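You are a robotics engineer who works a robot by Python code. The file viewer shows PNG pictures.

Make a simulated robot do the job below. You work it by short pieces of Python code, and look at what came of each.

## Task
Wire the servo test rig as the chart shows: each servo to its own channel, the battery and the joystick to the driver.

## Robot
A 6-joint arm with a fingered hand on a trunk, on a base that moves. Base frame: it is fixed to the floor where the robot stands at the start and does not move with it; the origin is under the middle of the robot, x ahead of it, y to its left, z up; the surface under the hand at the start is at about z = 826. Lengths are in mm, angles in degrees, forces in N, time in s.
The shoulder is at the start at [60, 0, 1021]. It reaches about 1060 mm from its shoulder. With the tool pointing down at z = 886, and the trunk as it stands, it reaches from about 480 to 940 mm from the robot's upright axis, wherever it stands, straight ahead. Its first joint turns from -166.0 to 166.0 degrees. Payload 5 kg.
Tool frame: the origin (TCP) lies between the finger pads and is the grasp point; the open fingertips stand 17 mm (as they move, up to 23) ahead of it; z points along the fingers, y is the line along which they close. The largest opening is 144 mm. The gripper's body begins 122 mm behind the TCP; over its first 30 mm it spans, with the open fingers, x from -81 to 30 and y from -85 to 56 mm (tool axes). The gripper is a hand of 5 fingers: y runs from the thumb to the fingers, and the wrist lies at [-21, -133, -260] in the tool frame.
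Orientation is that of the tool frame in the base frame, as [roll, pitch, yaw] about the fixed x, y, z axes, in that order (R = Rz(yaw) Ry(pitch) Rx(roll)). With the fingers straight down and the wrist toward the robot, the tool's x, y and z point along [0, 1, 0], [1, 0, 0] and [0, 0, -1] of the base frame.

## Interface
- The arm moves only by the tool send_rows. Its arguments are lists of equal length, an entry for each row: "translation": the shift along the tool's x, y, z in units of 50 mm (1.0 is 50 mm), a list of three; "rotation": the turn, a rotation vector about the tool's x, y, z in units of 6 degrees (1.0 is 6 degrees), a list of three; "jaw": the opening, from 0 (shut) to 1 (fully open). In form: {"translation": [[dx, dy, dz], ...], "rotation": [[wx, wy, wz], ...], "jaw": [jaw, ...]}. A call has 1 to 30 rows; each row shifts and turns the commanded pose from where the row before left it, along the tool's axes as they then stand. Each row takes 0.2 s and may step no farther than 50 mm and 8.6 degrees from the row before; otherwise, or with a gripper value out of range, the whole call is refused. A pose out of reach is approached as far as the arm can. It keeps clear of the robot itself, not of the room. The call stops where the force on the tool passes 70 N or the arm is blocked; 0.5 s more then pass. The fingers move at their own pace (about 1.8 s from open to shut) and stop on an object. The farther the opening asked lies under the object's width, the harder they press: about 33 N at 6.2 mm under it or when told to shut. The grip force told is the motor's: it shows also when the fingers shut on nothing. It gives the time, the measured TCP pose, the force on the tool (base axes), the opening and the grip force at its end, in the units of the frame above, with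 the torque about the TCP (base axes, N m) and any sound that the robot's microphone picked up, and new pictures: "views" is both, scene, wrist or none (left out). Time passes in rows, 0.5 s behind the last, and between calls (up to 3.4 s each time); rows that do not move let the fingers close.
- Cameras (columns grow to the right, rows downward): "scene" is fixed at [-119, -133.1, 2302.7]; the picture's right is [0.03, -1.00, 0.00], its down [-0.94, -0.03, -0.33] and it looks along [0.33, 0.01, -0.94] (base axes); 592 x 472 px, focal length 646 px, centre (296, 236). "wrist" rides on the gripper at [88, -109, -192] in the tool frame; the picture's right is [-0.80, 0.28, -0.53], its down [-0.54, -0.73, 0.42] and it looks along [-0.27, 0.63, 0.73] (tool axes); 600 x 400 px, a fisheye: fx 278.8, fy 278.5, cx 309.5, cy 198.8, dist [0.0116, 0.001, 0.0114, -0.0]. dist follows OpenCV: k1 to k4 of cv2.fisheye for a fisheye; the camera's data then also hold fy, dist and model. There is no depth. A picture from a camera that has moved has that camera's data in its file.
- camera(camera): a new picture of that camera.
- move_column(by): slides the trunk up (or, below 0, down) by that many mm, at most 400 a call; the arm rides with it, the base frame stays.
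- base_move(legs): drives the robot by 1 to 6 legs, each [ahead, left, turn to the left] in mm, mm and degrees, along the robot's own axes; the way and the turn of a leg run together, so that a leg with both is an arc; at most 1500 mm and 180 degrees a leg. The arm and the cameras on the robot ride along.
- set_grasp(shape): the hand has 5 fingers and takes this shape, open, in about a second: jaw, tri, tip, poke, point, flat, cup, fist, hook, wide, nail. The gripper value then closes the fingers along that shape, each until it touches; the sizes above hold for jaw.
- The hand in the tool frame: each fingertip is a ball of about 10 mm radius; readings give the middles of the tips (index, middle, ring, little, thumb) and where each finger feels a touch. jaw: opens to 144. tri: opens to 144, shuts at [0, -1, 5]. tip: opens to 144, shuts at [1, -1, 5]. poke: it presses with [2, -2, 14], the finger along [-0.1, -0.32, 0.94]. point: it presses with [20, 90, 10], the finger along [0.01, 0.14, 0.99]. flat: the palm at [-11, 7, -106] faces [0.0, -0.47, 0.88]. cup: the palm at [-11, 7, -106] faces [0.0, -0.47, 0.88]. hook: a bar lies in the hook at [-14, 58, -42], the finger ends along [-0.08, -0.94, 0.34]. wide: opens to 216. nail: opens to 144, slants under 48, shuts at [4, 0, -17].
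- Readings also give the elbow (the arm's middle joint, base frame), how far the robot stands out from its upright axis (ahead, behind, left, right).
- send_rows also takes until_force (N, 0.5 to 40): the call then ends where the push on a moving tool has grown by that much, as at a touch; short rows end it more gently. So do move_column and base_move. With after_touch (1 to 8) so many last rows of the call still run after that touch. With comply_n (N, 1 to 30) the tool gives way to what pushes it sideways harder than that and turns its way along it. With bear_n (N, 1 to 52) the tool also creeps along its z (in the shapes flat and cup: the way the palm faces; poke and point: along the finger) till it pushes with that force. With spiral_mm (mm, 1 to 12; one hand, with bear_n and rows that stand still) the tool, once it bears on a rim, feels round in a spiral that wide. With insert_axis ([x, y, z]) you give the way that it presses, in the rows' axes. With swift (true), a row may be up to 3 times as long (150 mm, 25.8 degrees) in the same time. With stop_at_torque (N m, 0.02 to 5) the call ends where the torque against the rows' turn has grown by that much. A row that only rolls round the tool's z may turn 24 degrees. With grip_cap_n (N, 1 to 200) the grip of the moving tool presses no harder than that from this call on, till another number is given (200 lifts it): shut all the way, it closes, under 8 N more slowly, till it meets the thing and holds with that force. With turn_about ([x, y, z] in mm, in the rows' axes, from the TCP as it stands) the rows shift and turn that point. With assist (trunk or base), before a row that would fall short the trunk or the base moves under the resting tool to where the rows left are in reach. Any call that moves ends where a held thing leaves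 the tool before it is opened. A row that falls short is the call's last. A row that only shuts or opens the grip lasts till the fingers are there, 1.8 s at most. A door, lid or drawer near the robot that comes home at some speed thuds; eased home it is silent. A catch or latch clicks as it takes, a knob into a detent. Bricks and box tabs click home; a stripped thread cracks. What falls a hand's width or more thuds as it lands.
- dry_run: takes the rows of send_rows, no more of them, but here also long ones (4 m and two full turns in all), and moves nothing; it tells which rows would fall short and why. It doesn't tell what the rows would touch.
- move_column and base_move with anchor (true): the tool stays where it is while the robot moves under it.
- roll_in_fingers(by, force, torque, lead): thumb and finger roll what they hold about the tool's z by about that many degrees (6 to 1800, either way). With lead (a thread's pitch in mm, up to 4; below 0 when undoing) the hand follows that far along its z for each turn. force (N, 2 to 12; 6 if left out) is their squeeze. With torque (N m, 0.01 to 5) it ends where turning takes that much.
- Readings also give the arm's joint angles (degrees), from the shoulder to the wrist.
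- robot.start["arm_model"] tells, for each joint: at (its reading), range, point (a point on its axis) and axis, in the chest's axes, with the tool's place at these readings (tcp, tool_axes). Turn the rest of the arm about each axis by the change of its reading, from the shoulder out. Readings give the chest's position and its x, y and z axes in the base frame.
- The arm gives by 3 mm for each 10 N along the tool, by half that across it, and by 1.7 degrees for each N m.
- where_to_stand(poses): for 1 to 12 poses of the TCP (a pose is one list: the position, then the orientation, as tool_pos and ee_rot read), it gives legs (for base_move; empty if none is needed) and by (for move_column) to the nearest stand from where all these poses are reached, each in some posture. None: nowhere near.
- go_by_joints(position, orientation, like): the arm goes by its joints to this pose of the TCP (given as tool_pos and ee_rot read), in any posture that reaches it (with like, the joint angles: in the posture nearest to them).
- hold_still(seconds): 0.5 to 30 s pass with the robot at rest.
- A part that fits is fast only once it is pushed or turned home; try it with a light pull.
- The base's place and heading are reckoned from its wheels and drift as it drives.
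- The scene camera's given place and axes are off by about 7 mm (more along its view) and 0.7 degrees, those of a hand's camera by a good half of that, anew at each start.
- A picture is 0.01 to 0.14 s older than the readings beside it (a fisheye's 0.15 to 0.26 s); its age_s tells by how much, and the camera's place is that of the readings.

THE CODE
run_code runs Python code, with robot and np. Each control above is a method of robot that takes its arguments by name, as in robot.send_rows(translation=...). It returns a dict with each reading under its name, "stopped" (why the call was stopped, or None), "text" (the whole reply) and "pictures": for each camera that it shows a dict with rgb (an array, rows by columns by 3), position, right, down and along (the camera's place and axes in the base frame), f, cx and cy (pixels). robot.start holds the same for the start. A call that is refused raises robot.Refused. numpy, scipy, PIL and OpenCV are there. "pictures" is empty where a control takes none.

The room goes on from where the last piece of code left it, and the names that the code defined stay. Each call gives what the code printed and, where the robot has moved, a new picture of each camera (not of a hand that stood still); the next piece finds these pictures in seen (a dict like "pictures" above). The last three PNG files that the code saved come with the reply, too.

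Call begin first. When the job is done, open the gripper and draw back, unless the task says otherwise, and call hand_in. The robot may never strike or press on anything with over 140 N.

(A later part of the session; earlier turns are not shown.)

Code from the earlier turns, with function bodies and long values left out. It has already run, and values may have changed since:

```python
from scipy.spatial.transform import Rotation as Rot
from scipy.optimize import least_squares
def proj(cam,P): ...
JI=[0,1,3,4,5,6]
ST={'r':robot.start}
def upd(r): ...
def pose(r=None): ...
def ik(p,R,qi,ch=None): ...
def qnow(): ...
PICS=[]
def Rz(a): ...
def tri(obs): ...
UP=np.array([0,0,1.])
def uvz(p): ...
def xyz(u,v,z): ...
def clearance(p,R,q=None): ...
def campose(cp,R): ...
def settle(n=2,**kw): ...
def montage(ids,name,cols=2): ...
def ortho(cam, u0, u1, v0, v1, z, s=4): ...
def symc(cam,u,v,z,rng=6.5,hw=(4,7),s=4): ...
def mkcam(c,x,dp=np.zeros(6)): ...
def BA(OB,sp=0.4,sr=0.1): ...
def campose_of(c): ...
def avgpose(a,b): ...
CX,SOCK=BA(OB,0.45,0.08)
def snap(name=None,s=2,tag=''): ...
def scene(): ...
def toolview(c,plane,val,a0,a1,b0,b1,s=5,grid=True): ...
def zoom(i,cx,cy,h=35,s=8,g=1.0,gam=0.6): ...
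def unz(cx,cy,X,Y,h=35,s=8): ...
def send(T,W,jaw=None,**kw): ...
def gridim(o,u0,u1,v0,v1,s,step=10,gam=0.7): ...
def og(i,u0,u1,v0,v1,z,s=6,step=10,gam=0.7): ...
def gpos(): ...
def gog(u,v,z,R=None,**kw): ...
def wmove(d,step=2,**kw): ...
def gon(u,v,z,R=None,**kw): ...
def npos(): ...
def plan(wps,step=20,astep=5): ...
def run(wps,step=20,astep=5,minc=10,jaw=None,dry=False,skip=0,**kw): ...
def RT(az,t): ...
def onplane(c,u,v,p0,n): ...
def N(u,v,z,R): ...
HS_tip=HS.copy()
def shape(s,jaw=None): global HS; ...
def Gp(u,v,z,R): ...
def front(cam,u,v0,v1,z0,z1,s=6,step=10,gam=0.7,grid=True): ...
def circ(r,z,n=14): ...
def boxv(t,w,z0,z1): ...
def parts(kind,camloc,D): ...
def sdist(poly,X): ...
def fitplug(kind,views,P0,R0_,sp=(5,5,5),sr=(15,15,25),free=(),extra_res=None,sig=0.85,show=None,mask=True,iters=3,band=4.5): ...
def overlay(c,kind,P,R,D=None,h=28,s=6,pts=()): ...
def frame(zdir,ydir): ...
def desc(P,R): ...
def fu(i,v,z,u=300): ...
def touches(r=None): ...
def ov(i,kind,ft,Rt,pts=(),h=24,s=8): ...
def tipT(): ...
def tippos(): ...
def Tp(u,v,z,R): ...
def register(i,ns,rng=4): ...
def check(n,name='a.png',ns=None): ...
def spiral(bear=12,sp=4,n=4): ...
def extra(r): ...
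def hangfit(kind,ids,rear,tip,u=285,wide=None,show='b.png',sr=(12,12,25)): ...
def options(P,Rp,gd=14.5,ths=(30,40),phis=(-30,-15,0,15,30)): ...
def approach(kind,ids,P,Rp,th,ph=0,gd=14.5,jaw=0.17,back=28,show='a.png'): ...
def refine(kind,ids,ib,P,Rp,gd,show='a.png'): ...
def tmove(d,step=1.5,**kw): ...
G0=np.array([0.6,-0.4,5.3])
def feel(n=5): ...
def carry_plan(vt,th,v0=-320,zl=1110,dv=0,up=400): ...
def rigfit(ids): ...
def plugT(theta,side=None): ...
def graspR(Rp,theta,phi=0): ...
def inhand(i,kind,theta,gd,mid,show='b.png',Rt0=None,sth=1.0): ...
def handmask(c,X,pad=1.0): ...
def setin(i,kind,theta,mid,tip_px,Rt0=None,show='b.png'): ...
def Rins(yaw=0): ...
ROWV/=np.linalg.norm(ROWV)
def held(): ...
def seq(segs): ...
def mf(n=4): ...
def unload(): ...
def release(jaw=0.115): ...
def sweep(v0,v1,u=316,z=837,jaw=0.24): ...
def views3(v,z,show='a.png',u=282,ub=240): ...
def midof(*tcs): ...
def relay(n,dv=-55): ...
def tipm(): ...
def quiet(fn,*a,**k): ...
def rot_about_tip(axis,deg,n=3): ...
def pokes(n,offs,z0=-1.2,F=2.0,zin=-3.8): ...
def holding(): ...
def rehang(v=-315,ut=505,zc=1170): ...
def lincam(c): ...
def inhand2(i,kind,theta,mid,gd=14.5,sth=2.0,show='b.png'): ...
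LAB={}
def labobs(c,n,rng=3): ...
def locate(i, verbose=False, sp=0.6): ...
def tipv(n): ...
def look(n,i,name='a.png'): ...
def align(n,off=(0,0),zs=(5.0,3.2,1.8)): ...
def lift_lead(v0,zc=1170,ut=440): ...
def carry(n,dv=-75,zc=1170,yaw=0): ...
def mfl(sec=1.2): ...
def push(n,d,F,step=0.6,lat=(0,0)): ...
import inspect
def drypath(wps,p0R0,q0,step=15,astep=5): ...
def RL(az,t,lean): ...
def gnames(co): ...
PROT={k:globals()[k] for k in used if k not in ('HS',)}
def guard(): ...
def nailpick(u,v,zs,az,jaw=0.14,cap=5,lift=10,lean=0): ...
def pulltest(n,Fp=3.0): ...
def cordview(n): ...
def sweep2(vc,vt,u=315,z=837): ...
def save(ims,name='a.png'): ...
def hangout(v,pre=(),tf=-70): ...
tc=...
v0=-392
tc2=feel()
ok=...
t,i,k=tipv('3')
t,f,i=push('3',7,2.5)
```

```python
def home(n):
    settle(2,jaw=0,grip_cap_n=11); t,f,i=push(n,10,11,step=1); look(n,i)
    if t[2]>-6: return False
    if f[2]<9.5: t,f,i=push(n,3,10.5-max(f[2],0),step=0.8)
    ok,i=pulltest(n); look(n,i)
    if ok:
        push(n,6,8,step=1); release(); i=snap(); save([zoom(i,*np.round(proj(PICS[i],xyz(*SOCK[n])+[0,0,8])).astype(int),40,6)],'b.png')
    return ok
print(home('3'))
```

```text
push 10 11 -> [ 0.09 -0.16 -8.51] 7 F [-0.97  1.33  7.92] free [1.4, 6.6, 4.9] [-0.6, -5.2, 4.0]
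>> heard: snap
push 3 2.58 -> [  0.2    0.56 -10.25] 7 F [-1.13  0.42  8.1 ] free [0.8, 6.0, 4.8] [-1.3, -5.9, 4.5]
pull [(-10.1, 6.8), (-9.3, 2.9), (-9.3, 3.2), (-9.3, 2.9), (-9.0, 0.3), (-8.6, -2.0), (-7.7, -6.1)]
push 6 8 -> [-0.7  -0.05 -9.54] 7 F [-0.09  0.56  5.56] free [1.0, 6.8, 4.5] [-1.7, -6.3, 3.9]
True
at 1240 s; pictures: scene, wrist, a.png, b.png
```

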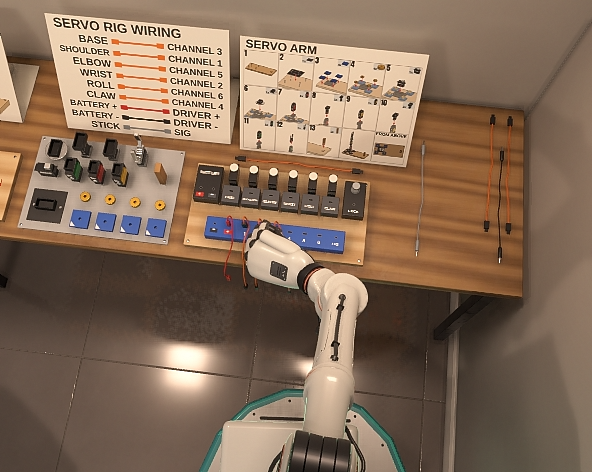

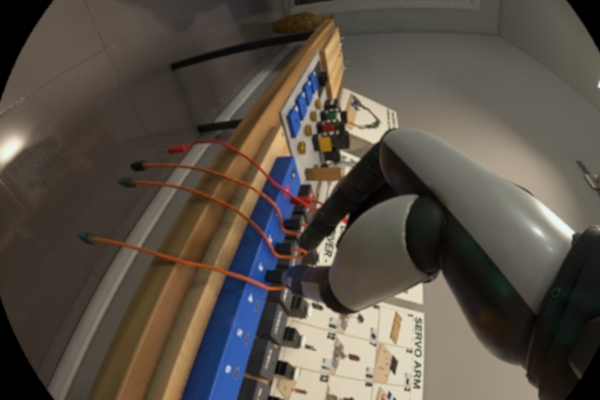

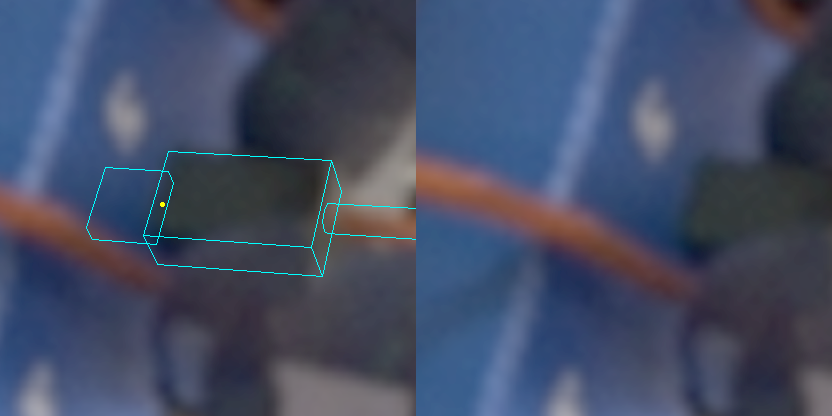

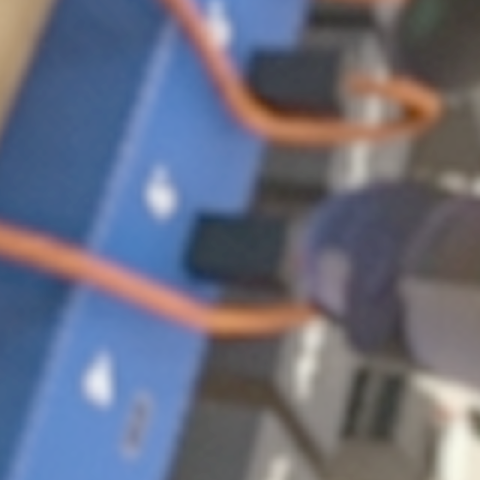

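```python
import sys,re
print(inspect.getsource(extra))
SOUNDS=[]
_robot=robot
class Wrap:
    def __init__(s,r): s._r=r
    def __getattr__(s,k):
        a=getattr(s._r,k)
        if callable(a) and not isinstance(a,type):
            def f(*x,**kw):
                r=a(*x,**kw)
                tx=r.get('text','') if isinstance(r,dict) else ''
                m=re.findall(r'heard[^\n]*',tx)
                if m: SOUNDS.append((r.get('time_s'),k,m)); 
                if m and k!='send_rows': print('  >> heard (in %s):'%k,m)
                return r
            return f
        return a
robot=Wrap(_robot); PROT['robot']=robot
ims=[]
for n in ('3','2','1'):
    s_=SOCK[n]; run([Gp(325,s_[1]-10,898,RT(180,-62))],minc=3); settle(3); i=snap()
    ims.append(front(i,s_[0],int(s_[1])-15,int(s_[1])+15,855,895)); 
save(ims,'a.png'); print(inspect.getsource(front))
```

```text
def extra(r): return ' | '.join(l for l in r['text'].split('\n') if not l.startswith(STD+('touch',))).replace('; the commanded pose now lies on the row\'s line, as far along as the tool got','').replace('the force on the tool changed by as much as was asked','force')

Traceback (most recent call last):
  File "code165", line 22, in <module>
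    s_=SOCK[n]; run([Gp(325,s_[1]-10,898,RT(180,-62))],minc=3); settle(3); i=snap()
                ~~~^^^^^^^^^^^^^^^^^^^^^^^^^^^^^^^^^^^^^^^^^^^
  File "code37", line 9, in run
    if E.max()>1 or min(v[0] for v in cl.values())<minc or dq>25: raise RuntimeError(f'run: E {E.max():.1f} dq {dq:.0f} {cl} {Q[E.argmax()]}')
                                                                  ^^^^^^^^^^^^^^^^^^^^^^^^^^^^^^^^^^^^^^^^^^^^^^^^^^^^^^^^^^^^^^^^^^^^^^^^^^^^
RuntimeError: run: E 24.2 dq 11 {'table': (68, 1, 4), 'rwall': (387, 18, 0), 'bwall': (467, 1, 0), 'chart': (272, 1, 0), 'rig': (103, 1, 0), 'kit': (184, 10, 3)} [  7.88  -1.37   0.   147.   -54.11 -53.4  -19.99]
at 1240 s; pictures: none, as the robot has not moved
```

```python
ims=[]; cmp_ids=[]
def seatview(i,n,h=22,s=9,kind='flat'):
    c=PICS[i]; s_=SOCK[n]
    # registration at the socket
    obs=[]
    for m in LAB:
        o=labobs(c,m)
        if o and o[2]>0.85: obs.append(o)
    Pw=np.array([o[0] for o in obs]); px=np.array([o[1] for o in obs]); t=xyz(*s_)
    def f(x):
        Q=(Pw-t-x[:3])@Rot.from_rotvec(np.radians(x[3:])).as_matrix()+t
        return np.r_[((proj(c,Q)-px)/0.15).ravel(),x[:3]/0.6,x[3:]/0.08]
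    d=least_squares(f,np.zeros(6),loss='soft_l1').x[:3]
    return t-d,len(obs)
for n in ('3','2','1'):
    s_=SOCK[n]; run([Gp(348,s_[1]-4,912,RT(180,-46))],minc=3,jaw=0.2); settle(3); i=snap(); cmp_ids.append(i)
    Pn,k=seatview(i,n); print(n,k,uvz(Pn)-s_)
    ims.append(overlay(PICS[i],'flat',Pn,frame(-UP,ROWV)))
save(ims,'a.png')
```

```text
3 10 [-1.2   0.28 -0.31]
2 7 [-1.43 -0.62 -0.1 ]
1 5 [-1.39  0.21 -0.15]
at 1244 s; pictures: scene, wrist, a.png
```

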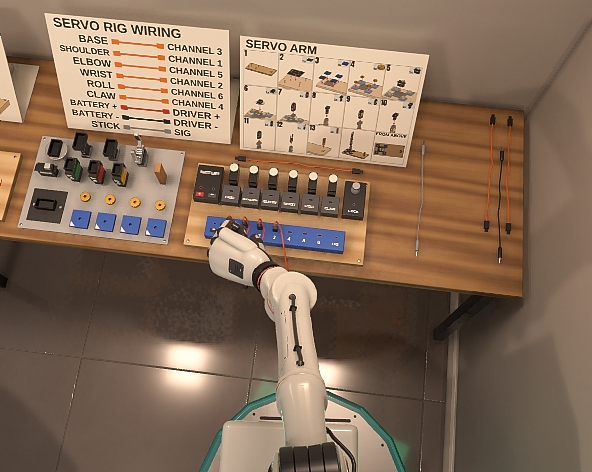

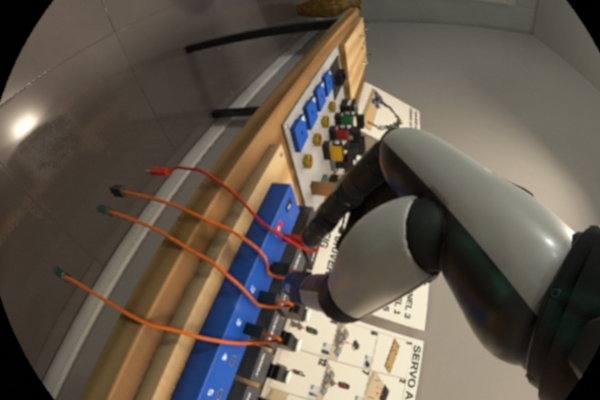

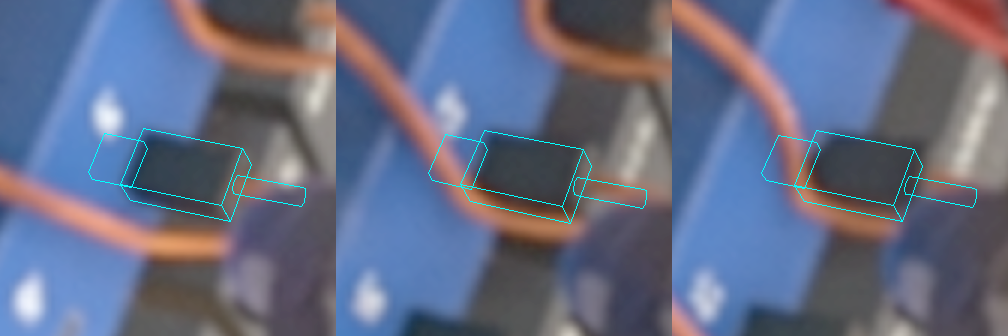

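```python
print(np.round(HS_tip)); print(G0, ST['r']['fingertips'])
i=cordview('3')
```

```text
[[   1.   17.    5.    9.]
 [   0.  -18.    4.   11.]
 [   3.   31.  -15.   10.]
 [   5.   43.  -50.   12.]
 [  10.   42.  -95.   16.]
 [   0.  -35.  -25.   11.]
 [   5.  -47.  -72.   16.]
 [   3.  -45. -100.   28.]
 [ -25.   10. -125.   42.]
 [ -25.  -35. -160.   45.]
 [ -20.   50.  -35.   12.]
 [ -15.   10.  -42.   11.]
 [ -43.   45.  -50.   12.]
 [ -38.    8.  -55.   11.]
 [ -65.   35.  -70.   12.]
 [ -56.    5.  -70.   10.]
 [ -65.   25. -110.   17.]
 [ -21.  -80. -195.   42.]
 [ -21. -133. -260.   62.]
 [  88. -109. -197.   24.]
 [  55. -100. -200.   18.]]
[ 0.6 -0.4  5.3] [[-0.2, 22.5, 5.3], [-12.0, -5.2, -66.2], [-35.4, -11.0, -79.1], [-52.0, -12.1, -87.9], [-0.7, -25.8, 3.5]]
at 1248 s; pictures: scene, wrist, a.png
```

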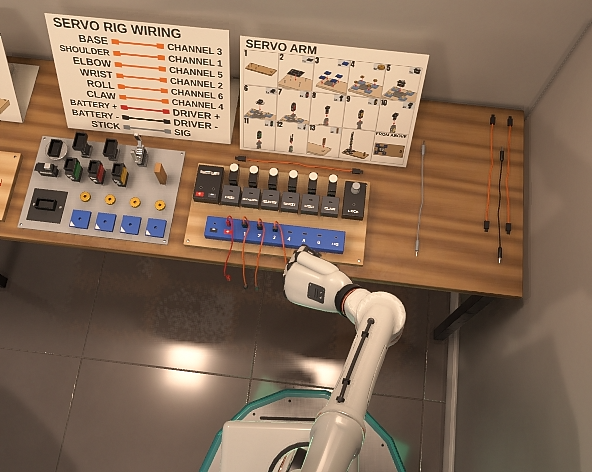

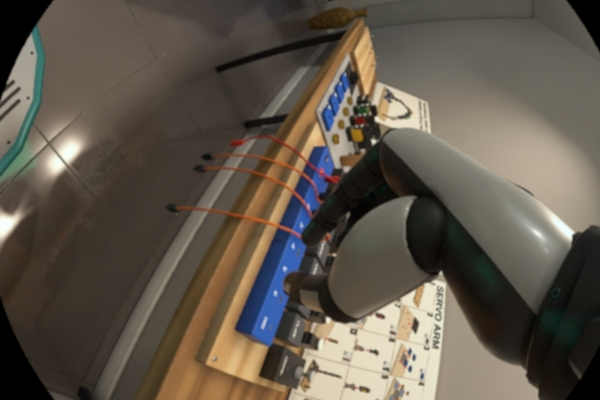

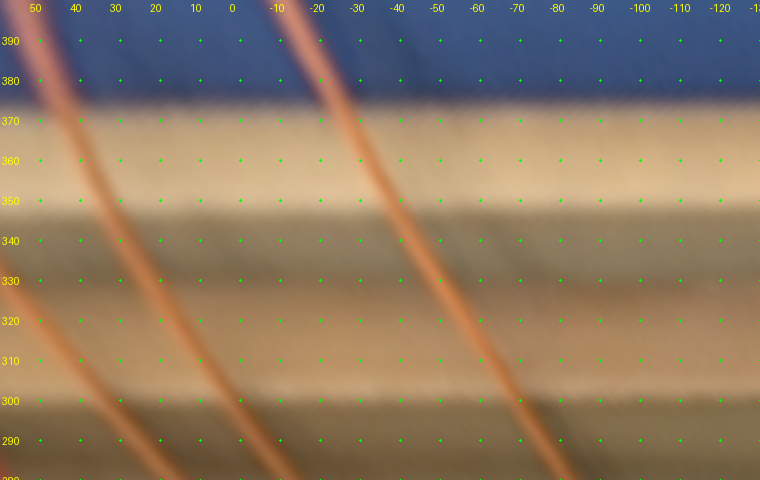

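```python
sweep2(-65,-24)
s_=SOCK['2']; R=RT(90,-8)
wps=[Gp(320,-60,950,RT(160,-15)),Gp(370,s_[1]-10,960,RT(110,-10)),Gp(s_[0],s_[1],945,R)]
run(wps,dry=True); run(wps,jaw=0.2,minc=5); settle(3); i=snap()
Pn,k=seatview(i,'2'); print(k,uvz(Pn)-s_,gpos())
save([overlay(PICS[i],'flat',Pn,frame(-UP,ROWV),h=70,s=5)],'a.png')
```

```text
22 E 68.9 dq 12.0 {'table': (54, 1, 0), 'rwall': (372, 18, 0), 'bwall': (375, 10, 21), 'chart': (228, 10, 21), 'rig': (77, 0, 21), 'kit': (190, 1, 21)}
[[  11.    3.  127. -109.  -58.   56.]
 [   8.   -2.  125. -115.  -53.   75.]
 [   4.   -5.  124. -123.  -47.   94.]
 [  -2.   -5.  124. -135.  -35.  114.]
 [  -7.   -4.  122. -157.  -28.  146.]
 [  -9.   -2.  119. -164.  -28.  165.]
 [  -8.    0.  119. -164.  -25.  172.]
 [  -6.    1.  121. -160.  -19.  172.]] [  -6.    1.  121. -160.  -19.  172.]
Traceback (most recent call last):
  File "code168", line 4, in <module>
    run(wps,dry=True); run(wps,jaw=0.2,minc=5); settle(3); i=snap()
                       ~~~^^^^^^^^^^^^^^^^^^^^
  File "code37", line 9, in run
    if E.max()>1 or min(v[0] for v in cl.values())<minc or dq>25: raise RuntimeError(f'run: E {E.max():.1f} dq {dq:.0f} {cl} {Q[E.argmax()]}')
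                                                                  ^^^^^^^^^^^^^^^^^^^^^^^^^^^^^^^^^^^^^^^^^^^^^^^^^^^^^^^^^^^^^^^^^^^^^^^^^^^^
RuntimeError: run: E 68.9 dq 12 {'table': (54, 1, 0), 'rwall': (372, 18, 0), 'bwall': (375, 10, 21), 'chart': (228, 10, 21), 'rig': (77, 0, 21), 'kit': (190, 1, 21)} [  -6.46    1.5     0.    120.85 -159.68  -18.63  172.  ]
at 1258 s; pictures: scene, wrist, b.png
```

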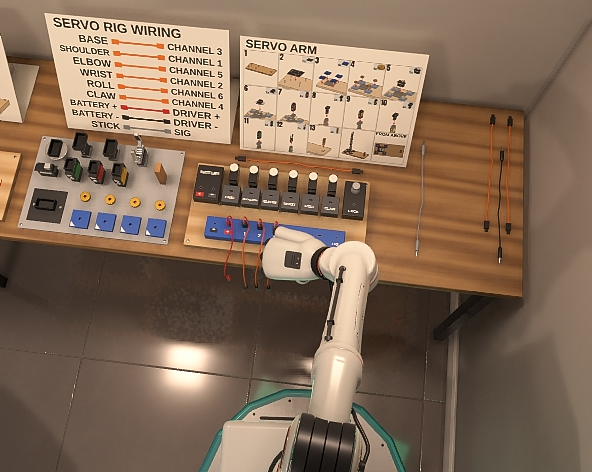

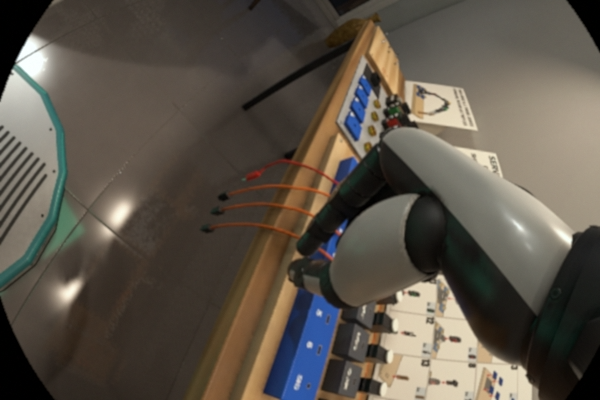

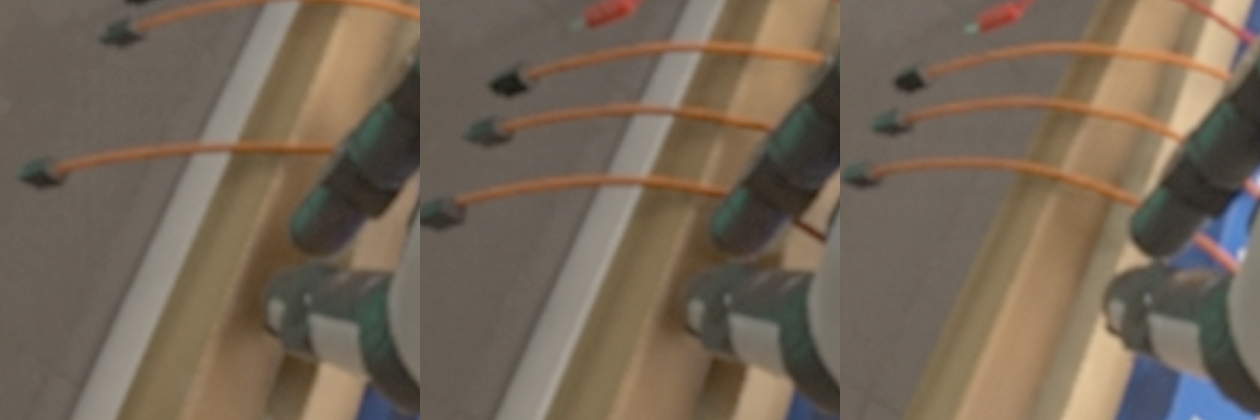

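```python
for n in ('2','1','D+'):
  s_=SOCK[n]
  for az,t in ((135,0),(125,0),(115,0),(125,12),(110,15),(100,25)):
    q,e=ik(*Gp(s_[0],s_[1],890,RT(az,t)),np.array([0,5,0,120,-140,-35,120.])); q2,e2=ik(*Gp(s_[0],s_[1],945,RT(az,t)),q); print(n,az,t,q[JI].round(),'%.0f %.0f'%(e,e2))
```

```text
2 135 0 [  -3.   12.  113. -127.  -36.  120.] 0 0
2 125 0 [  -5.   10.  115. -136.  -28.  133.] 0 0
2 115 0 [  -8.    9.  117. -152.  -22.  155.] 0 0
2 125 12 [   1.   15.  111. -119.  -42.  128.] 0 0
2 110 15 [  -1.   11.  117. -122.  -31.  138.] 0 0
2 100 25 [   2.   11.  120. -106.  -30.  134.] 0 0
1 135 0 [  -7.   13.  111. -130.  -34.  124.] 0 0
1 125 0 [  -9.   11.  114. -141.  -26.  140.] 0 0
1 115 0 [ -12.   10.  116. -160.  -21.  165.] 0 0
1 125 12 [  -3.   15.  110. -121.  -39.  131.] 0 0
1 110 15 [  -5.   12.  116. -125.  -28.  143.] 0 0
1 100 25 [  -2.   11.  120. -107.  -27.  137.] 0 0
D+ 135 0 [ -12.   15.  110. -134.  -32.  130.] 0 0
D+ 125 0 [ -14.   13.  112. -147.  -25.  149.] 0 0
D+ 115 0 [ -16.   12.  113. -164.  -21.  172.] 4 9
D+ 125 12 [  -8.   16.  109. -124.  -36.  135.] 0 0
D+ 110 15 [ -10.   13.  114. -130.  -25.  149.] 0 0
D+ 100 25 [  -7.   12.  119. -110.  -23.  141.] 0 0
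at 1258 s; pictures: none, as the robot has not moved
```

```python
s_=SOCK['2']; R=RT(115,10)
wps=[Gp(320,-60,950,RT(160,-12)),Gp(370,s_[1]-10,960,RT(125,5)),Gp(s_[0],s_[1],935,R)]
run(wps,jaw=0.16,minc=5); settle(3); i=snap()
Pn,k=seatview(i,'2'); print(k,uvz(Pn)-s_,gpos())
save([overlay(PICS[i],'flat',Pn,frame(-UP,ROWV),h=60,s=6)],'a.png')
```

```text
10 [-1.07  0.96  0.47] [388.37   9.78 934.28]
at 1262 s; pictures: scene, wrist, a.png
```

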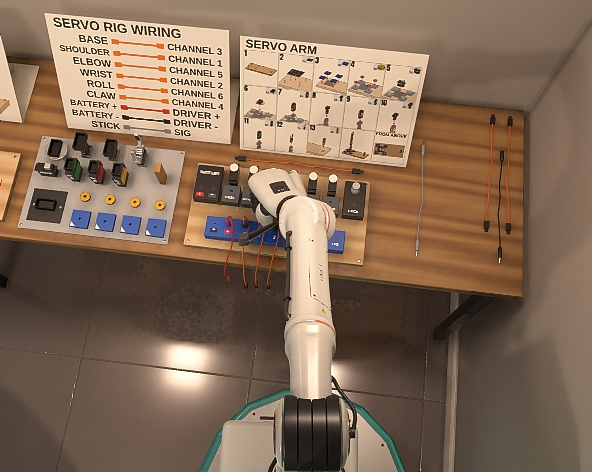

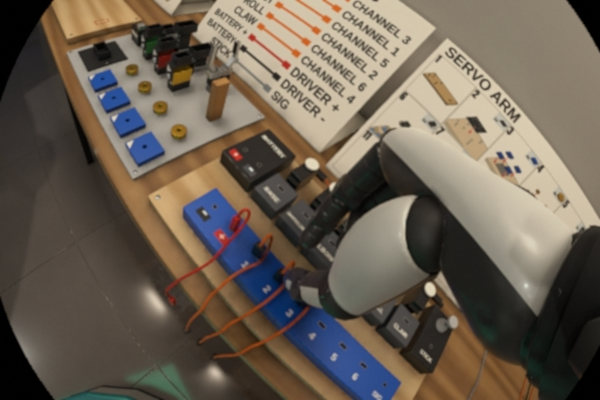

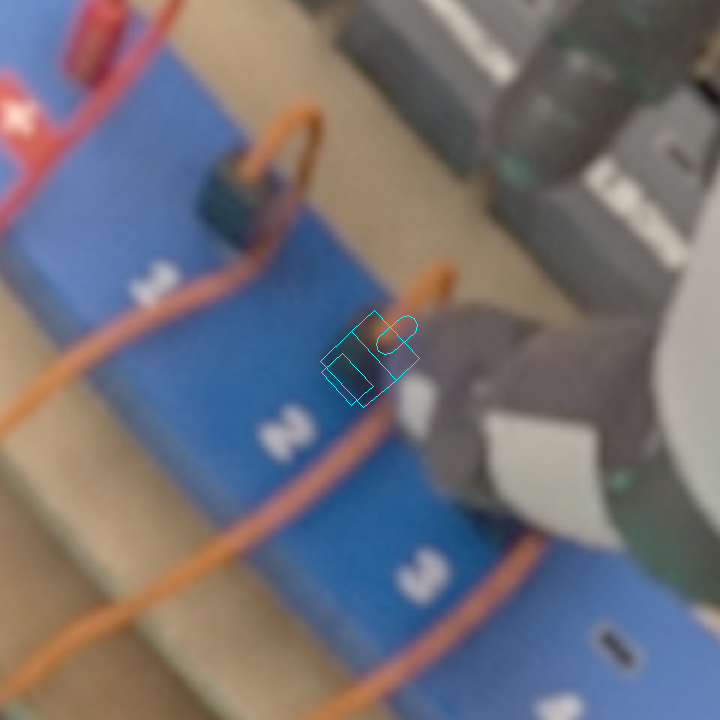

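```python
tgt=uvz(Pn); R=pose()[1]
run([Gp(tgt[0],tgt[1],905,R)],jaw=0.22,step=6,minc=3); settle(2); ia=snap()
e=np.array([tgt[0],tgt[1],891])-gpos(); wmove(e,step=2,until_force=3); settle(2); ib=snap(); print(gpos(),mf(3),touches())
settle(3,jaw=0.045,grip_cap_n=8); ic=snap(); print(gpos(),mf(3),touches(),ST['r']['width'],ST['r']['gripper_force'])
save([zoom(k,295,255,40,5) for k in (ia,ib,ic)],'a.png')
```

```text
[386.12  11.28 892.48] [-0.06 -0.24  0.18] None
[386.01  11.37 892.38] [-0.06  0.21 -0.31] None 6.7 0.1
at 1270 s; pictures: scene, wrist, a.png
```

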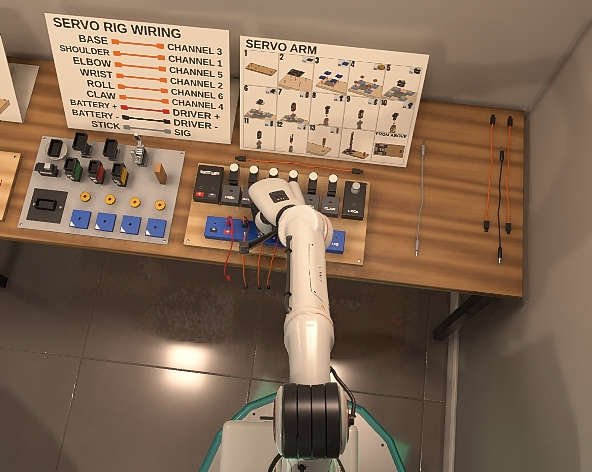

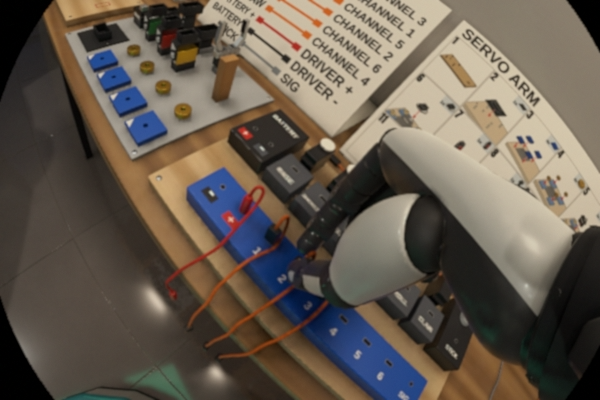

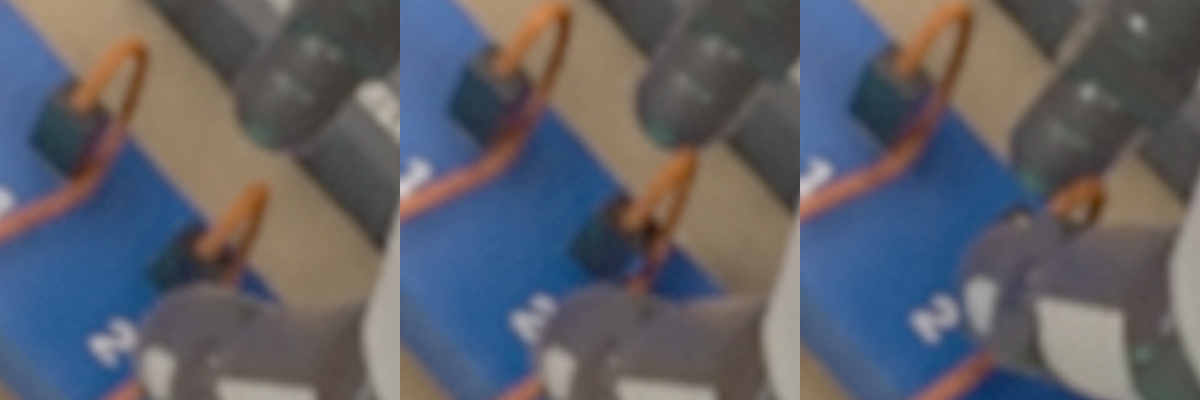

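```python
settle(3,jaw=0.0,grip_cap_n=10); print(gpos(),mf(3),touches(),ST['r']['width'],ST['r']['gripper_force'])
for F in (4,5,5):
    r=wmove([0,0,-8],step=0.8,until_force=F); print(gpos(),mfl(0.6),touches(),ST['r']['width'])
    if not r['stopped']: break
i=snap(); save([zoom(i,295,255,40,6)],'a.png'); print(SOUNDS)
```

```text
[386.11  11.38 892.68] [0.35 0.14 0.87] [[1.7, 4.6, 13.3], None, None, None, [-3.1, -7.1, 12.3]] 0.0 4.6
  >> stopped in row 4: force
[385.42  11.22 891.58] [0.31 0.19 0.92] [[2.0, 6.4, 13.1], None, None, None, [-2.6, -4.9, 13.1]] 0.0
  >> stopped in row 4: force
[385.65  10.94 891.48] [0.38 0.27 2.38] [[1.4, 5.7, 12.7], None, None, None, [-2.7, -4.2, 12.5]] 0.0
  >> stopped in row 7: force
[384.92  12.28 892.18] [0.13 0.32 2.57] [[2.3, 6.2, 12.9], None, None, None, [-3.0, -3.8, 11.2]] 0.0
[]
at 1279 s; pictures: scene, wrist, a.png
```

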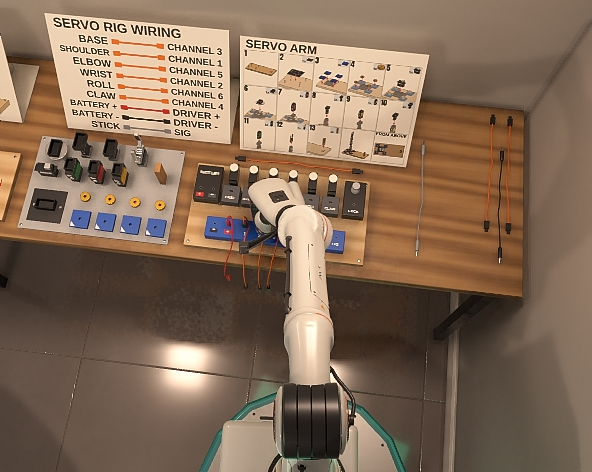

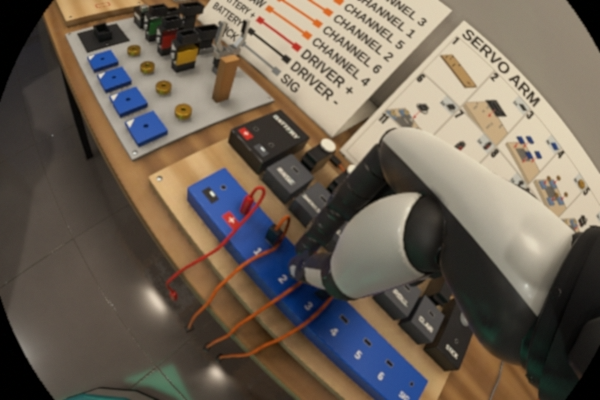

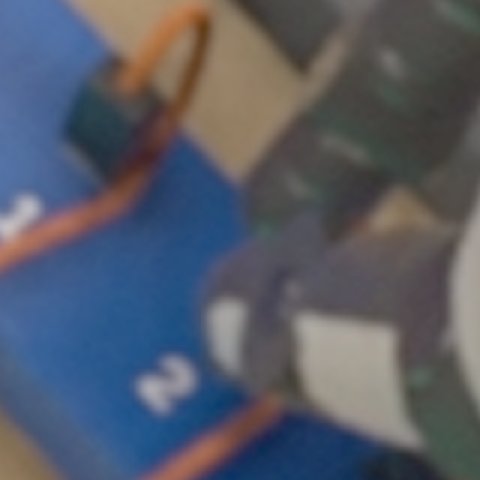

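```python
r=wmove([0,0,-10],step=0.8,until_force=13); print(gpos(),mfl(0.6),touches(),ST['r']['width']); print(r['text'][:600])
i=snap(); save([zoom(i,295,255,40,6)],'a.png'); print(SOUNDS)
```

```text
>> stopped in row 11: force
[385.3   11.72 891.98] [-0.35 -1.08  3.77] [[1.8, 6.6, 12.6], None, None, None, [-3.3, -4.5, 12.4]] 0.0
time_s: 1281.3
tool_pos: [385.6, -25.2, 897.1]
ee_rot: [179.9, -9.8, 109.3]
contact_force: [-0.6, -0.9, 4.3]
moment: [0.02, 0.02, -0.02]
width: 0.0
gripper_force: 4.6
shape: tip
fingertips: [[2.5, 10.4, 6.8], [-12.2, -5.4, -75.9], [-36.3, -9.3, -87.2], [-52.0, -9.9, -95.0], [1.7, -10.9, 5.2]]
touch: [[2.3, 6.0, 12.4], -, -, -, [-2.2, -4.0, 11.6]]
joint angles: [-2.2, 10.3, 0.0, 116.1, -128.2, -30.0, 138.3]
elbow: [-72.7, -143.9, 1361.4]
joints allow a turn about the tool's z of: [10.0, -230.0]
trunk travel left (down, up): [-430.0, 160.0]
robot x, y, heading: [-234.3, -153.5, -0.0]
stands out:
[]
at 1282 s; pictures: scene, wrist, a.png
```

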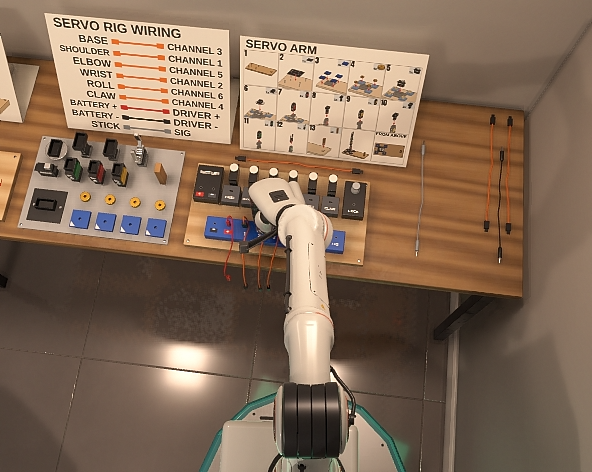

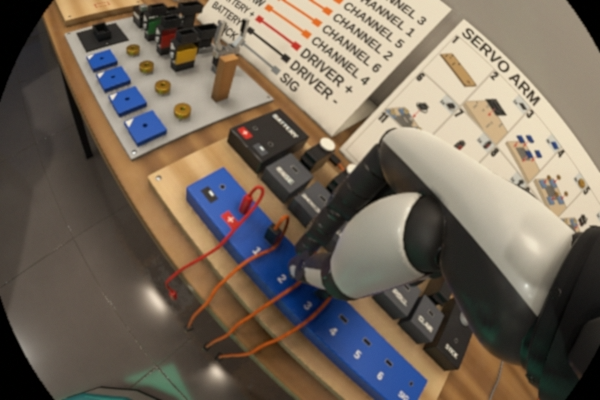

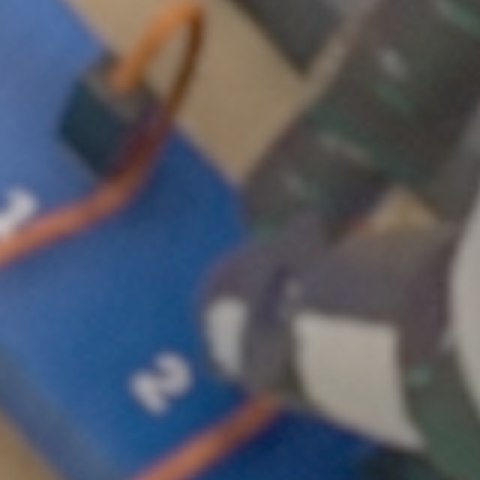

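```python
def topz(n):
    zs=[]
    for k in range(4):
        r=upd(robot.hold_still(seconds=0.5)); tt=touches(); p,R=pose()
        if tt and tt[0] and tt[4]: zs.append(np.mean([uvz(p+R@np.array(tt[j]))[2] for j in (0,4)]))
    i=snap(); Pn,k=seatview(i,n); return (round(float(np.mean(zs)-uvz(Pn)[2]),2) if zs else None),k,mfl(0.5).round(1)
def reopen():
    unload(); settle(3,jaw=0.2); wmove([0,0,45],step=6)
def repress(n,F=14,R=None,h=28):
    s_=SOCK[n]; R=RT(115,10) if R is None else R
    run([Gp(s_[0],s_[1],s_[2]+72,R)],jaw=0.22,minc=3); settle(3); i=snap(); Pn,k=seatview(i,n); tgt=uvz(Pn)
    run([Gp(tgt[0],tgt[1],s_[2]+h+14,R)],step=6,minc=-10,until_force=3); settle(2); i=snap(); Pn,k=seatview(i,n); tgt=uvz(Pn)
    e=np.array([tgt[0],tgt[1],s_[2]+h+2])-gpos(); wmove(e,step=2,until_force=3); settle(1); ia=snap()
    settle(3,jaw=0.0,grip_cap_n=10); quiet(wmove,[0,0,-8],step=0.8,until_force=3); print(n,'before',topz(n),touches())
    r=quiet(wmove,[0,0,-14],step=0.8,until_force=F); print(n,'stop' if r['stopped'] else 'FREE','after',topz(n),touches()); ib=snap()
    return ia,ib
print(topz('2')); reopen()
a3=repress('3'); reopen(); a1=repress('1'); 
save([zoom(k,295,255,35,4) for k in a3+a1],'a.png'); print(SOUNDS)
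```

```text
(19.9, 10, array([-0.5, -0.1,  3. ]))
  >> heard: pop | stops so far: 1, the hardest at 90 N | stopped in row 3: the force on the tool passed its limit at 90 N (the readings are from after the stop); the commanded pose is now the measured one
>> heard: snap | stops so far: 1, the hardest at 90 N | stopped in row 2: force
3 before (None, 11, array([-0.1, -1. , -1.2])) None
3 stop after (None, 11, array([0.6, 0.2, 3.8])) None
  >> stops so far: 1, the hardest at 90 N
  >> stops so far: 1, the hardest at 90 N
  >> stops so far: 1, the hardest at 90 N
  >> stops so far: 1, the hardest at 90 N
  >> heard: pop | stops so far: 1, the hardest at 90 N
  >> stops so far: 1, the hardest at 90 N
  >> stops so far: 1, the hardest at 90 N
  >> stops so far: 1, the hardest at 90 N
  >> stops so far: 1, the hardest at 90 N
  >> stops so far: 1, the hardest at 90 N
  >> stops so far: 1, the hardest at 90 N
  >> stops so far: 1, the hardest at 90 N
1 before (None, 9, array([0.5, 0.1, 2.8])) [None, None, None, None, [-2.7, -7.0, 13.9]]
>> heard: snap | stops so far: 1, the hardest at 90 N | stopped in row 17: force
1 stop after (19.86, 9, array([ 0.9, -0.4,  4. ])) [[2.1, 3.6, 13.7], None, None, None, [-3.7, -7.8, 14.2]]
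[]
at 1334 s; hardest force stop 90 N; pictures: scene, wrist, a.png
```

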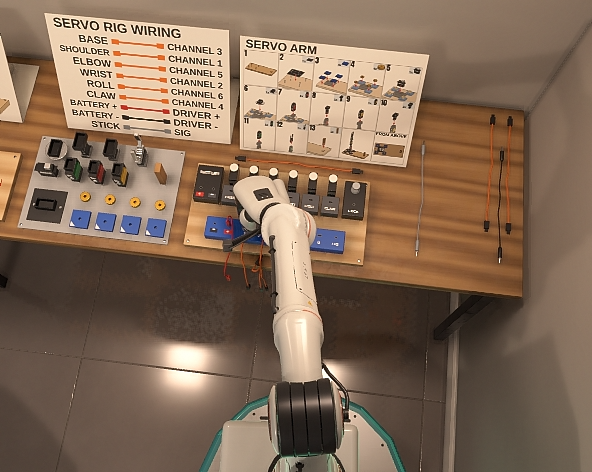

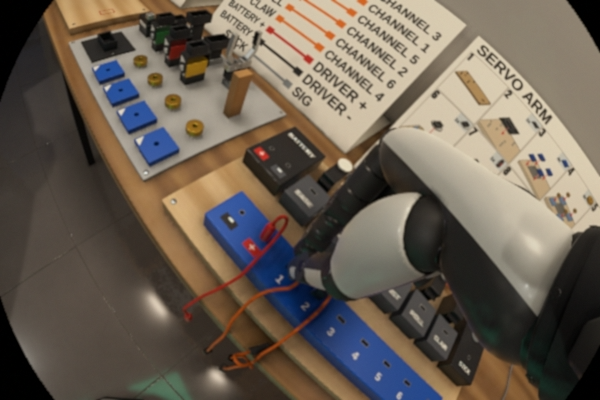

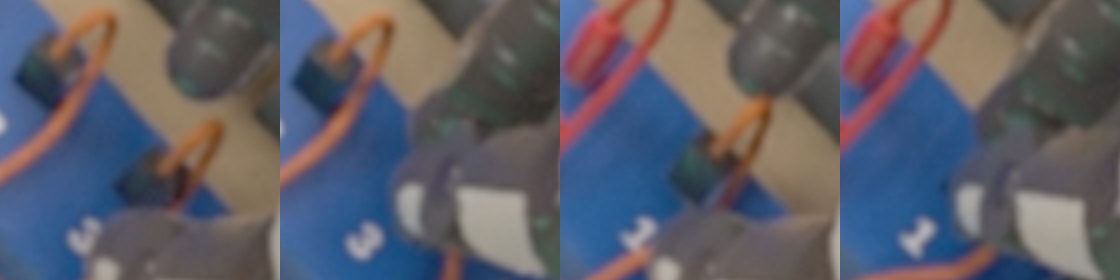

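```python
_extra0=extra
def extra(r): return ' | '.join(x for x in _extra0(r).split(' | ') if not x.startswith('stops so far'))
print(mf(3)); unload(); settle(6,jaw=0.24); print(mf(3),touches(),ST['r']['width']); ia=snap()
r=wmove([0,0,45],step=3,until_force=2); print(gpos(),mf(3)); settle(2); ib=snap()
save([zoom(ia,295,255,45,6),zoom(ib,250,310,90,4)],'a.png')
```

```text
[ 1.05 -0.52  3.85]
[ 0.15 -0.34  0.21] None 34.2
[385.65  43.6  938.88] [0.19 0.02 0.19]
at 1345 s; pictures: scene, wrist, a.png
```

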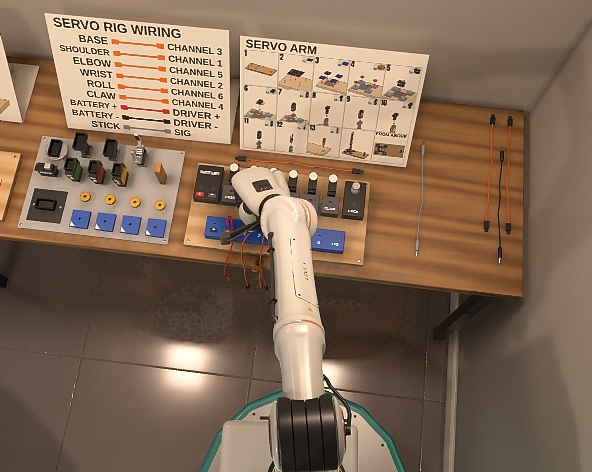

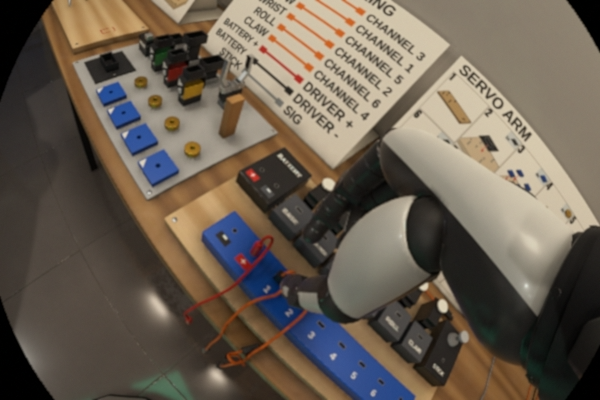

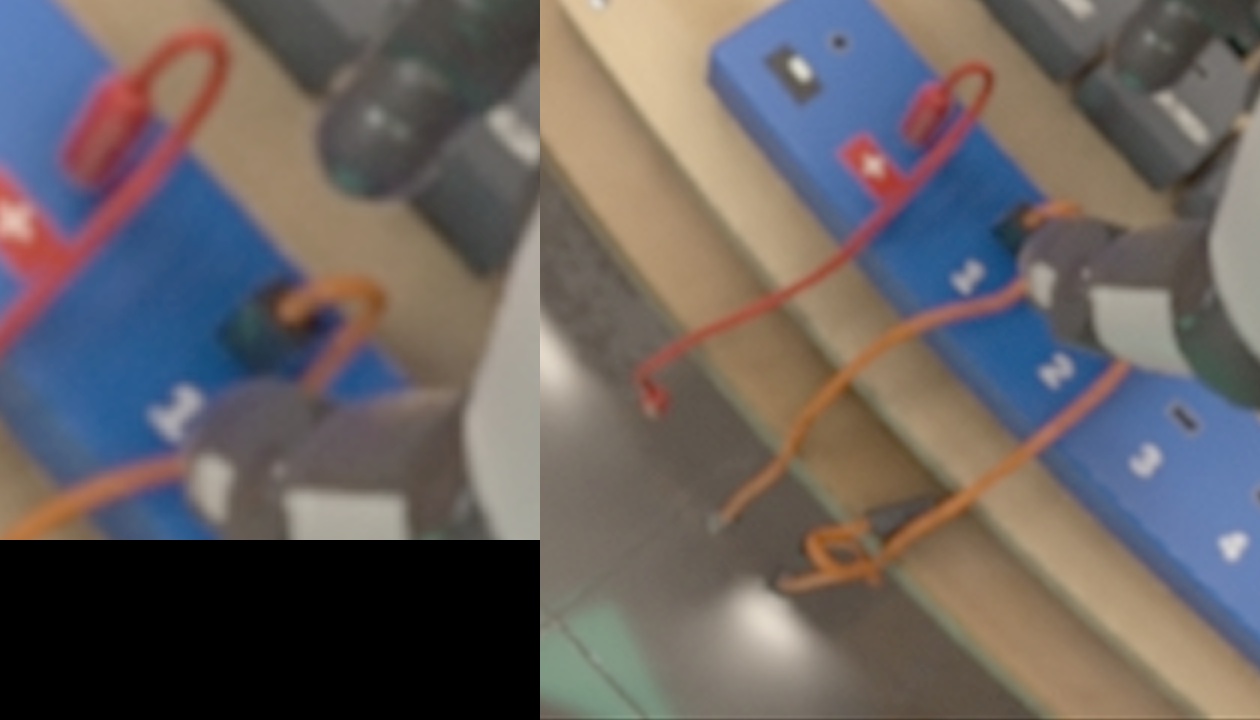

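```python
run([Gp(350,0,965,RT(130,0)),Gp(300,-60,950,RT(170,-20)),Gp(270,-70,900,RT(180,-30))],minc=5); settle(3); i1=snap()
run([Gp(255,-25,880,RT(180,-22))],minc=5); settle(3); i2=snap()
save([zoom(i1,220,210,110,3),zoom(i2,220,230,110,3)],'a.png')
```

```text
at 1351 s; pictures: scene, wrist, a.png
```

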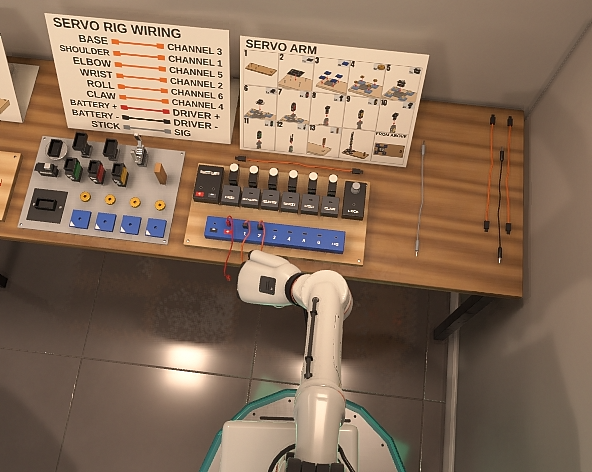

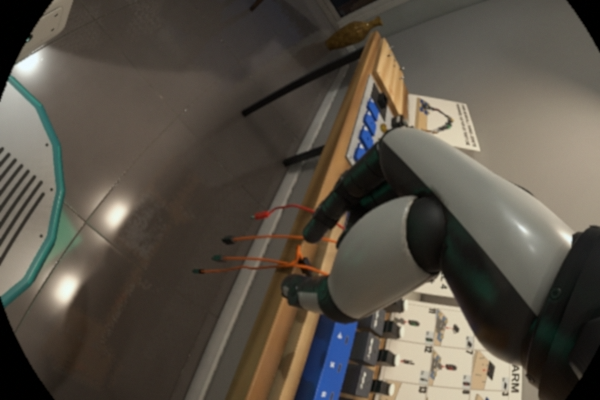

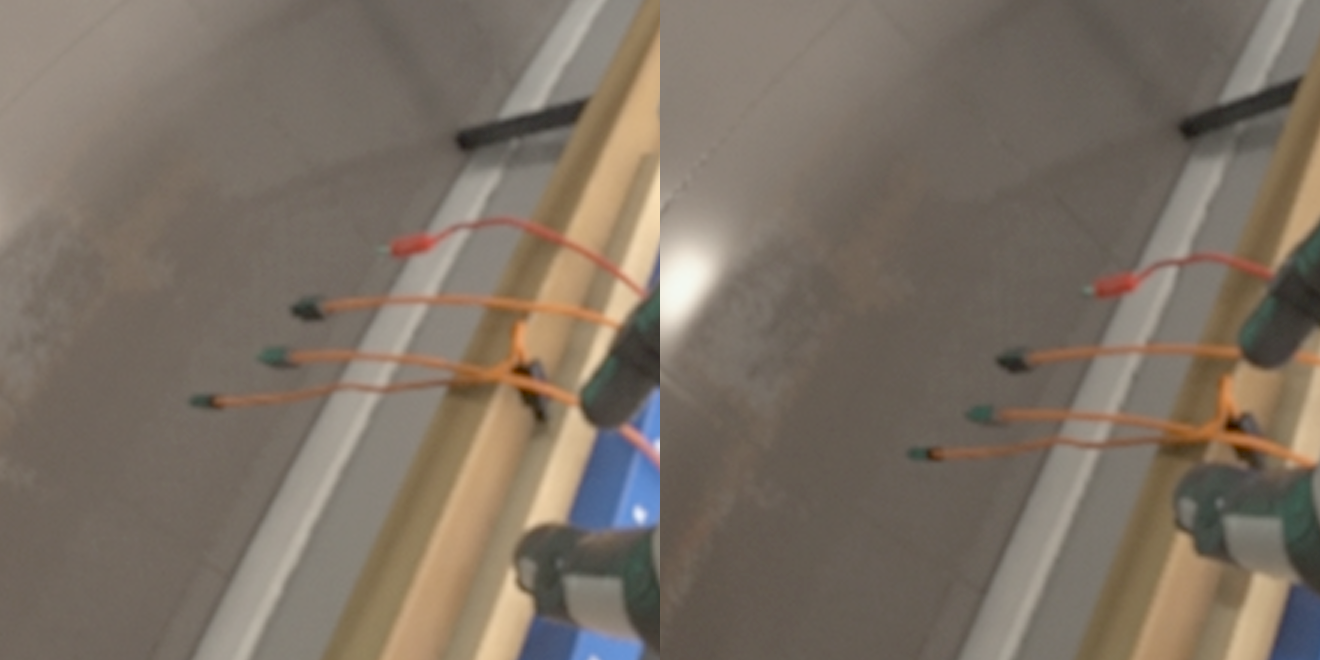

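```python
def zp(cx,cy,h,s,x,y): return np.array([(x+.5)/s-.5+cx-h,(y+.5)/s-.5+cy-h])
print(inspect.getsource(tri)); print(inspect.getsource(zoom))
for nm,a,b in (('o3low',(205,402),(924-660,454)),('o2',(274,356),(982-660,414)),('o1',(309,308),(1014-660,360)),('red',(411,246),(1116-660,286)),('o3up',(530,385),(1243-660,433))):
    X,e=tri([(PICS[i1],zp(220,210,110,3,*a)),(PICS[i2],zp(220,230,110,3,*b))]); print(nm,uvz(X),e)
for z in (580,620):
  for t in (-35,-45,-60):
    p,R=Gp(298,0,z,RT(180,t)); q,e=ik(p,R,qnow()); print(z,t,q[JI].round(),round(e),clearance(p,R,q)['table'])
print(ST['r']['stands out'])
```

```text
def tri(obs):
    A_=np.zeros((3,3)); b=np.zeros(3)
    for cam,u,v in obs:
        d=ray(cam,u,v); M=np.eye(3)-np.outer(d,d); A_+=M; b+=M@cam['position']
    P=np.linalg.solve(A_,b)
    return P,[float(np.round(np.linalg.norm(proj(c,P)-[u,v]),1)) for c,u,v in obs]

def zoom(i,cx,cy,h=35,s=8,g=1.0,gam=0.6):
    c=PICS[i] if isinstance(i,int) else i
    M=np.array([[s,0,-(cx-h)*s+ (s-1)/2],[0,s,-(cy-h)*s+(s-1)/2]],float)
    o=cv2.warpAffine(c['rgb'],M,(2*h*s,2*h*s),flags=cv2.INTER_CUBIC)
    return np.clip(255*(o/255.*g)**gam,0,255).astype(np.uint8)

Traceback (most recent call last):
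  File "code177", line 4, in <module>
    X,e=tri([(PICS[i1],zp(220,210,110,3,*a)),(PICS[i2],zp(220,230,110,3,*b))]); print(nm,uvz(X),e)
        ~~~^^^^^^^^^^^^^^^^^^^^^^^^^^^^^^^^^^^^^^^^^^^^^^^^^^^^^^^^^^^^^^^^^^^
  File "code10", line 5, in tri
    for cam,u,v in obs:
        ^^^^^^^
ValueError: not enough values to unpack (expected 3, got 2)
at 1351 s; pictures: none, as the robot has not moved
```

```python
for nm,a,b in (('o3low',(205,402),(924-660,454)),('o2',(274,356),(982-660,414)),('o1',(309,308),(1014-660,360)),('red',(411,246),(1116-660,286)),('o3up',(530,385),(1243-660,433))):
    X,e=tri([(PICS[i1],*zp(220,210,110,3,*a)),(PICS[i2],*zp(220,230,110,3,*b))]); print(nm,uvz(X),e)
for z in (580,620):
  for t in (-35,-45,-60):
    p,R=Gp(298,0,z,RT(180,t)); q,e=ik(p,R,qnow()); print(z,t,q[JI].round(),round(e),clearance(p,R,q)['table'])
print(ST['r']['stands out'], uvz(np.array([-234.3,-153.5,0])))
```

```text
o3low [316.23   0.38 585.61] [0.2, 0.2]
o2 [286.87   5.72 682.05] [0.3, 0.3]
o1 [285.93  37.91 687.44] [0.4, 0.4]
red [299.36  92.24 721.27] [0.1, 0.1]
o3up [333.59  19.31 809.8 ] [0.7, 0.8]
580 -35 [ -1.  50. 132. -30. -58. -35.] 0 (56, 16)
580 -45 [ -1.  55. 134. -16. -74. -45.] 0 (70, 16)
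580 -60 [  -3.   66.  134.    1. -100.  -51.] 0 (101, 16)
620 -35 [ -1.  42. 135. -34. -55. -32.] 0 (21, 16)
620 -45 [ -1.  47. 138. -19. -70. -43.] 0 (42, 16)
620 -60 [ -3.  58. 139.  -1. -97. -51.] 0 (68, 14)
[539.0, 319.0, 319.0, 319.0] [-219.12 -174.49    0.  ]
at 1351 s; pictures: none, as the robot has not moved
```

```python
for wps in ([Gp(245,-60,860,RT(180,-22)),Gp(235,-70,750,RT(180,-22)),Gp(235,-60,650,RT(180,-28)),Gp(250,-50,625,RT(180,-38))],
            [Gp(245,-60,860,RT(180,-22)),Gp(230,-110,750,RT(180,-26)),Gp(230,-110,650,RT(180,-34)),Gp(250,-50,625,RT(180,-42))]):
    run(wps,dry=True)
```

```text
19 E 0.0 dq 7.0 {'table': (35, 14, 10), 'rwall': (372, 18, 9), 'bwall': (526, 14, 0), 'chart': (336, 14, 8), 'rig': (172, 14, 6), 'kit': (185, 10, 0)}
[[   4.   -6.  138. -107.  -50.   54.]
 [  10.   -5.  140. -105.  -53.   47.]
 [  11.    2.  143.  -97.  -49.   32.]
 [  12.   12.  144.  -87.  -46.   16.]
 [  11.   21.  145.  -70.  -46.   -5.]
 [  11.   32.  144.  -54.  -50.  -23.]
 [   9.   42.  144.  -33.  -64.  -41.]] [  9.  42. 144. -33. -64. -41.]
21 E 0.1 dq 8.0 {'table': (47, 14, 11), 'rwall': (332, 18, 10), 'bwall': (526, 14, 0), 'chart': (345, 14, 7), 'rig': (178, 14, 5), 'kit': (185, 10, 0)}
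[[   4.   -6.  138. -107.  -50.   54.]
 [  10.   -5.  140. -105.  -53.   47.]
 [  14.    1.  144.  -97.  -51.   30.]
 [  18.    8.  146.  -89.  -50.   13.]
 [  21.   18.  147.  -75.  -50.   -8.]
 [  21.   30.  147.  -59.  -54.  -28.]
 [  16.   39.  146.  -41.  -63.  -41.]] [  9.  44. 145. -28. -70. -45.]
at 1351 s; pictures: none, as the robot has not moved
```

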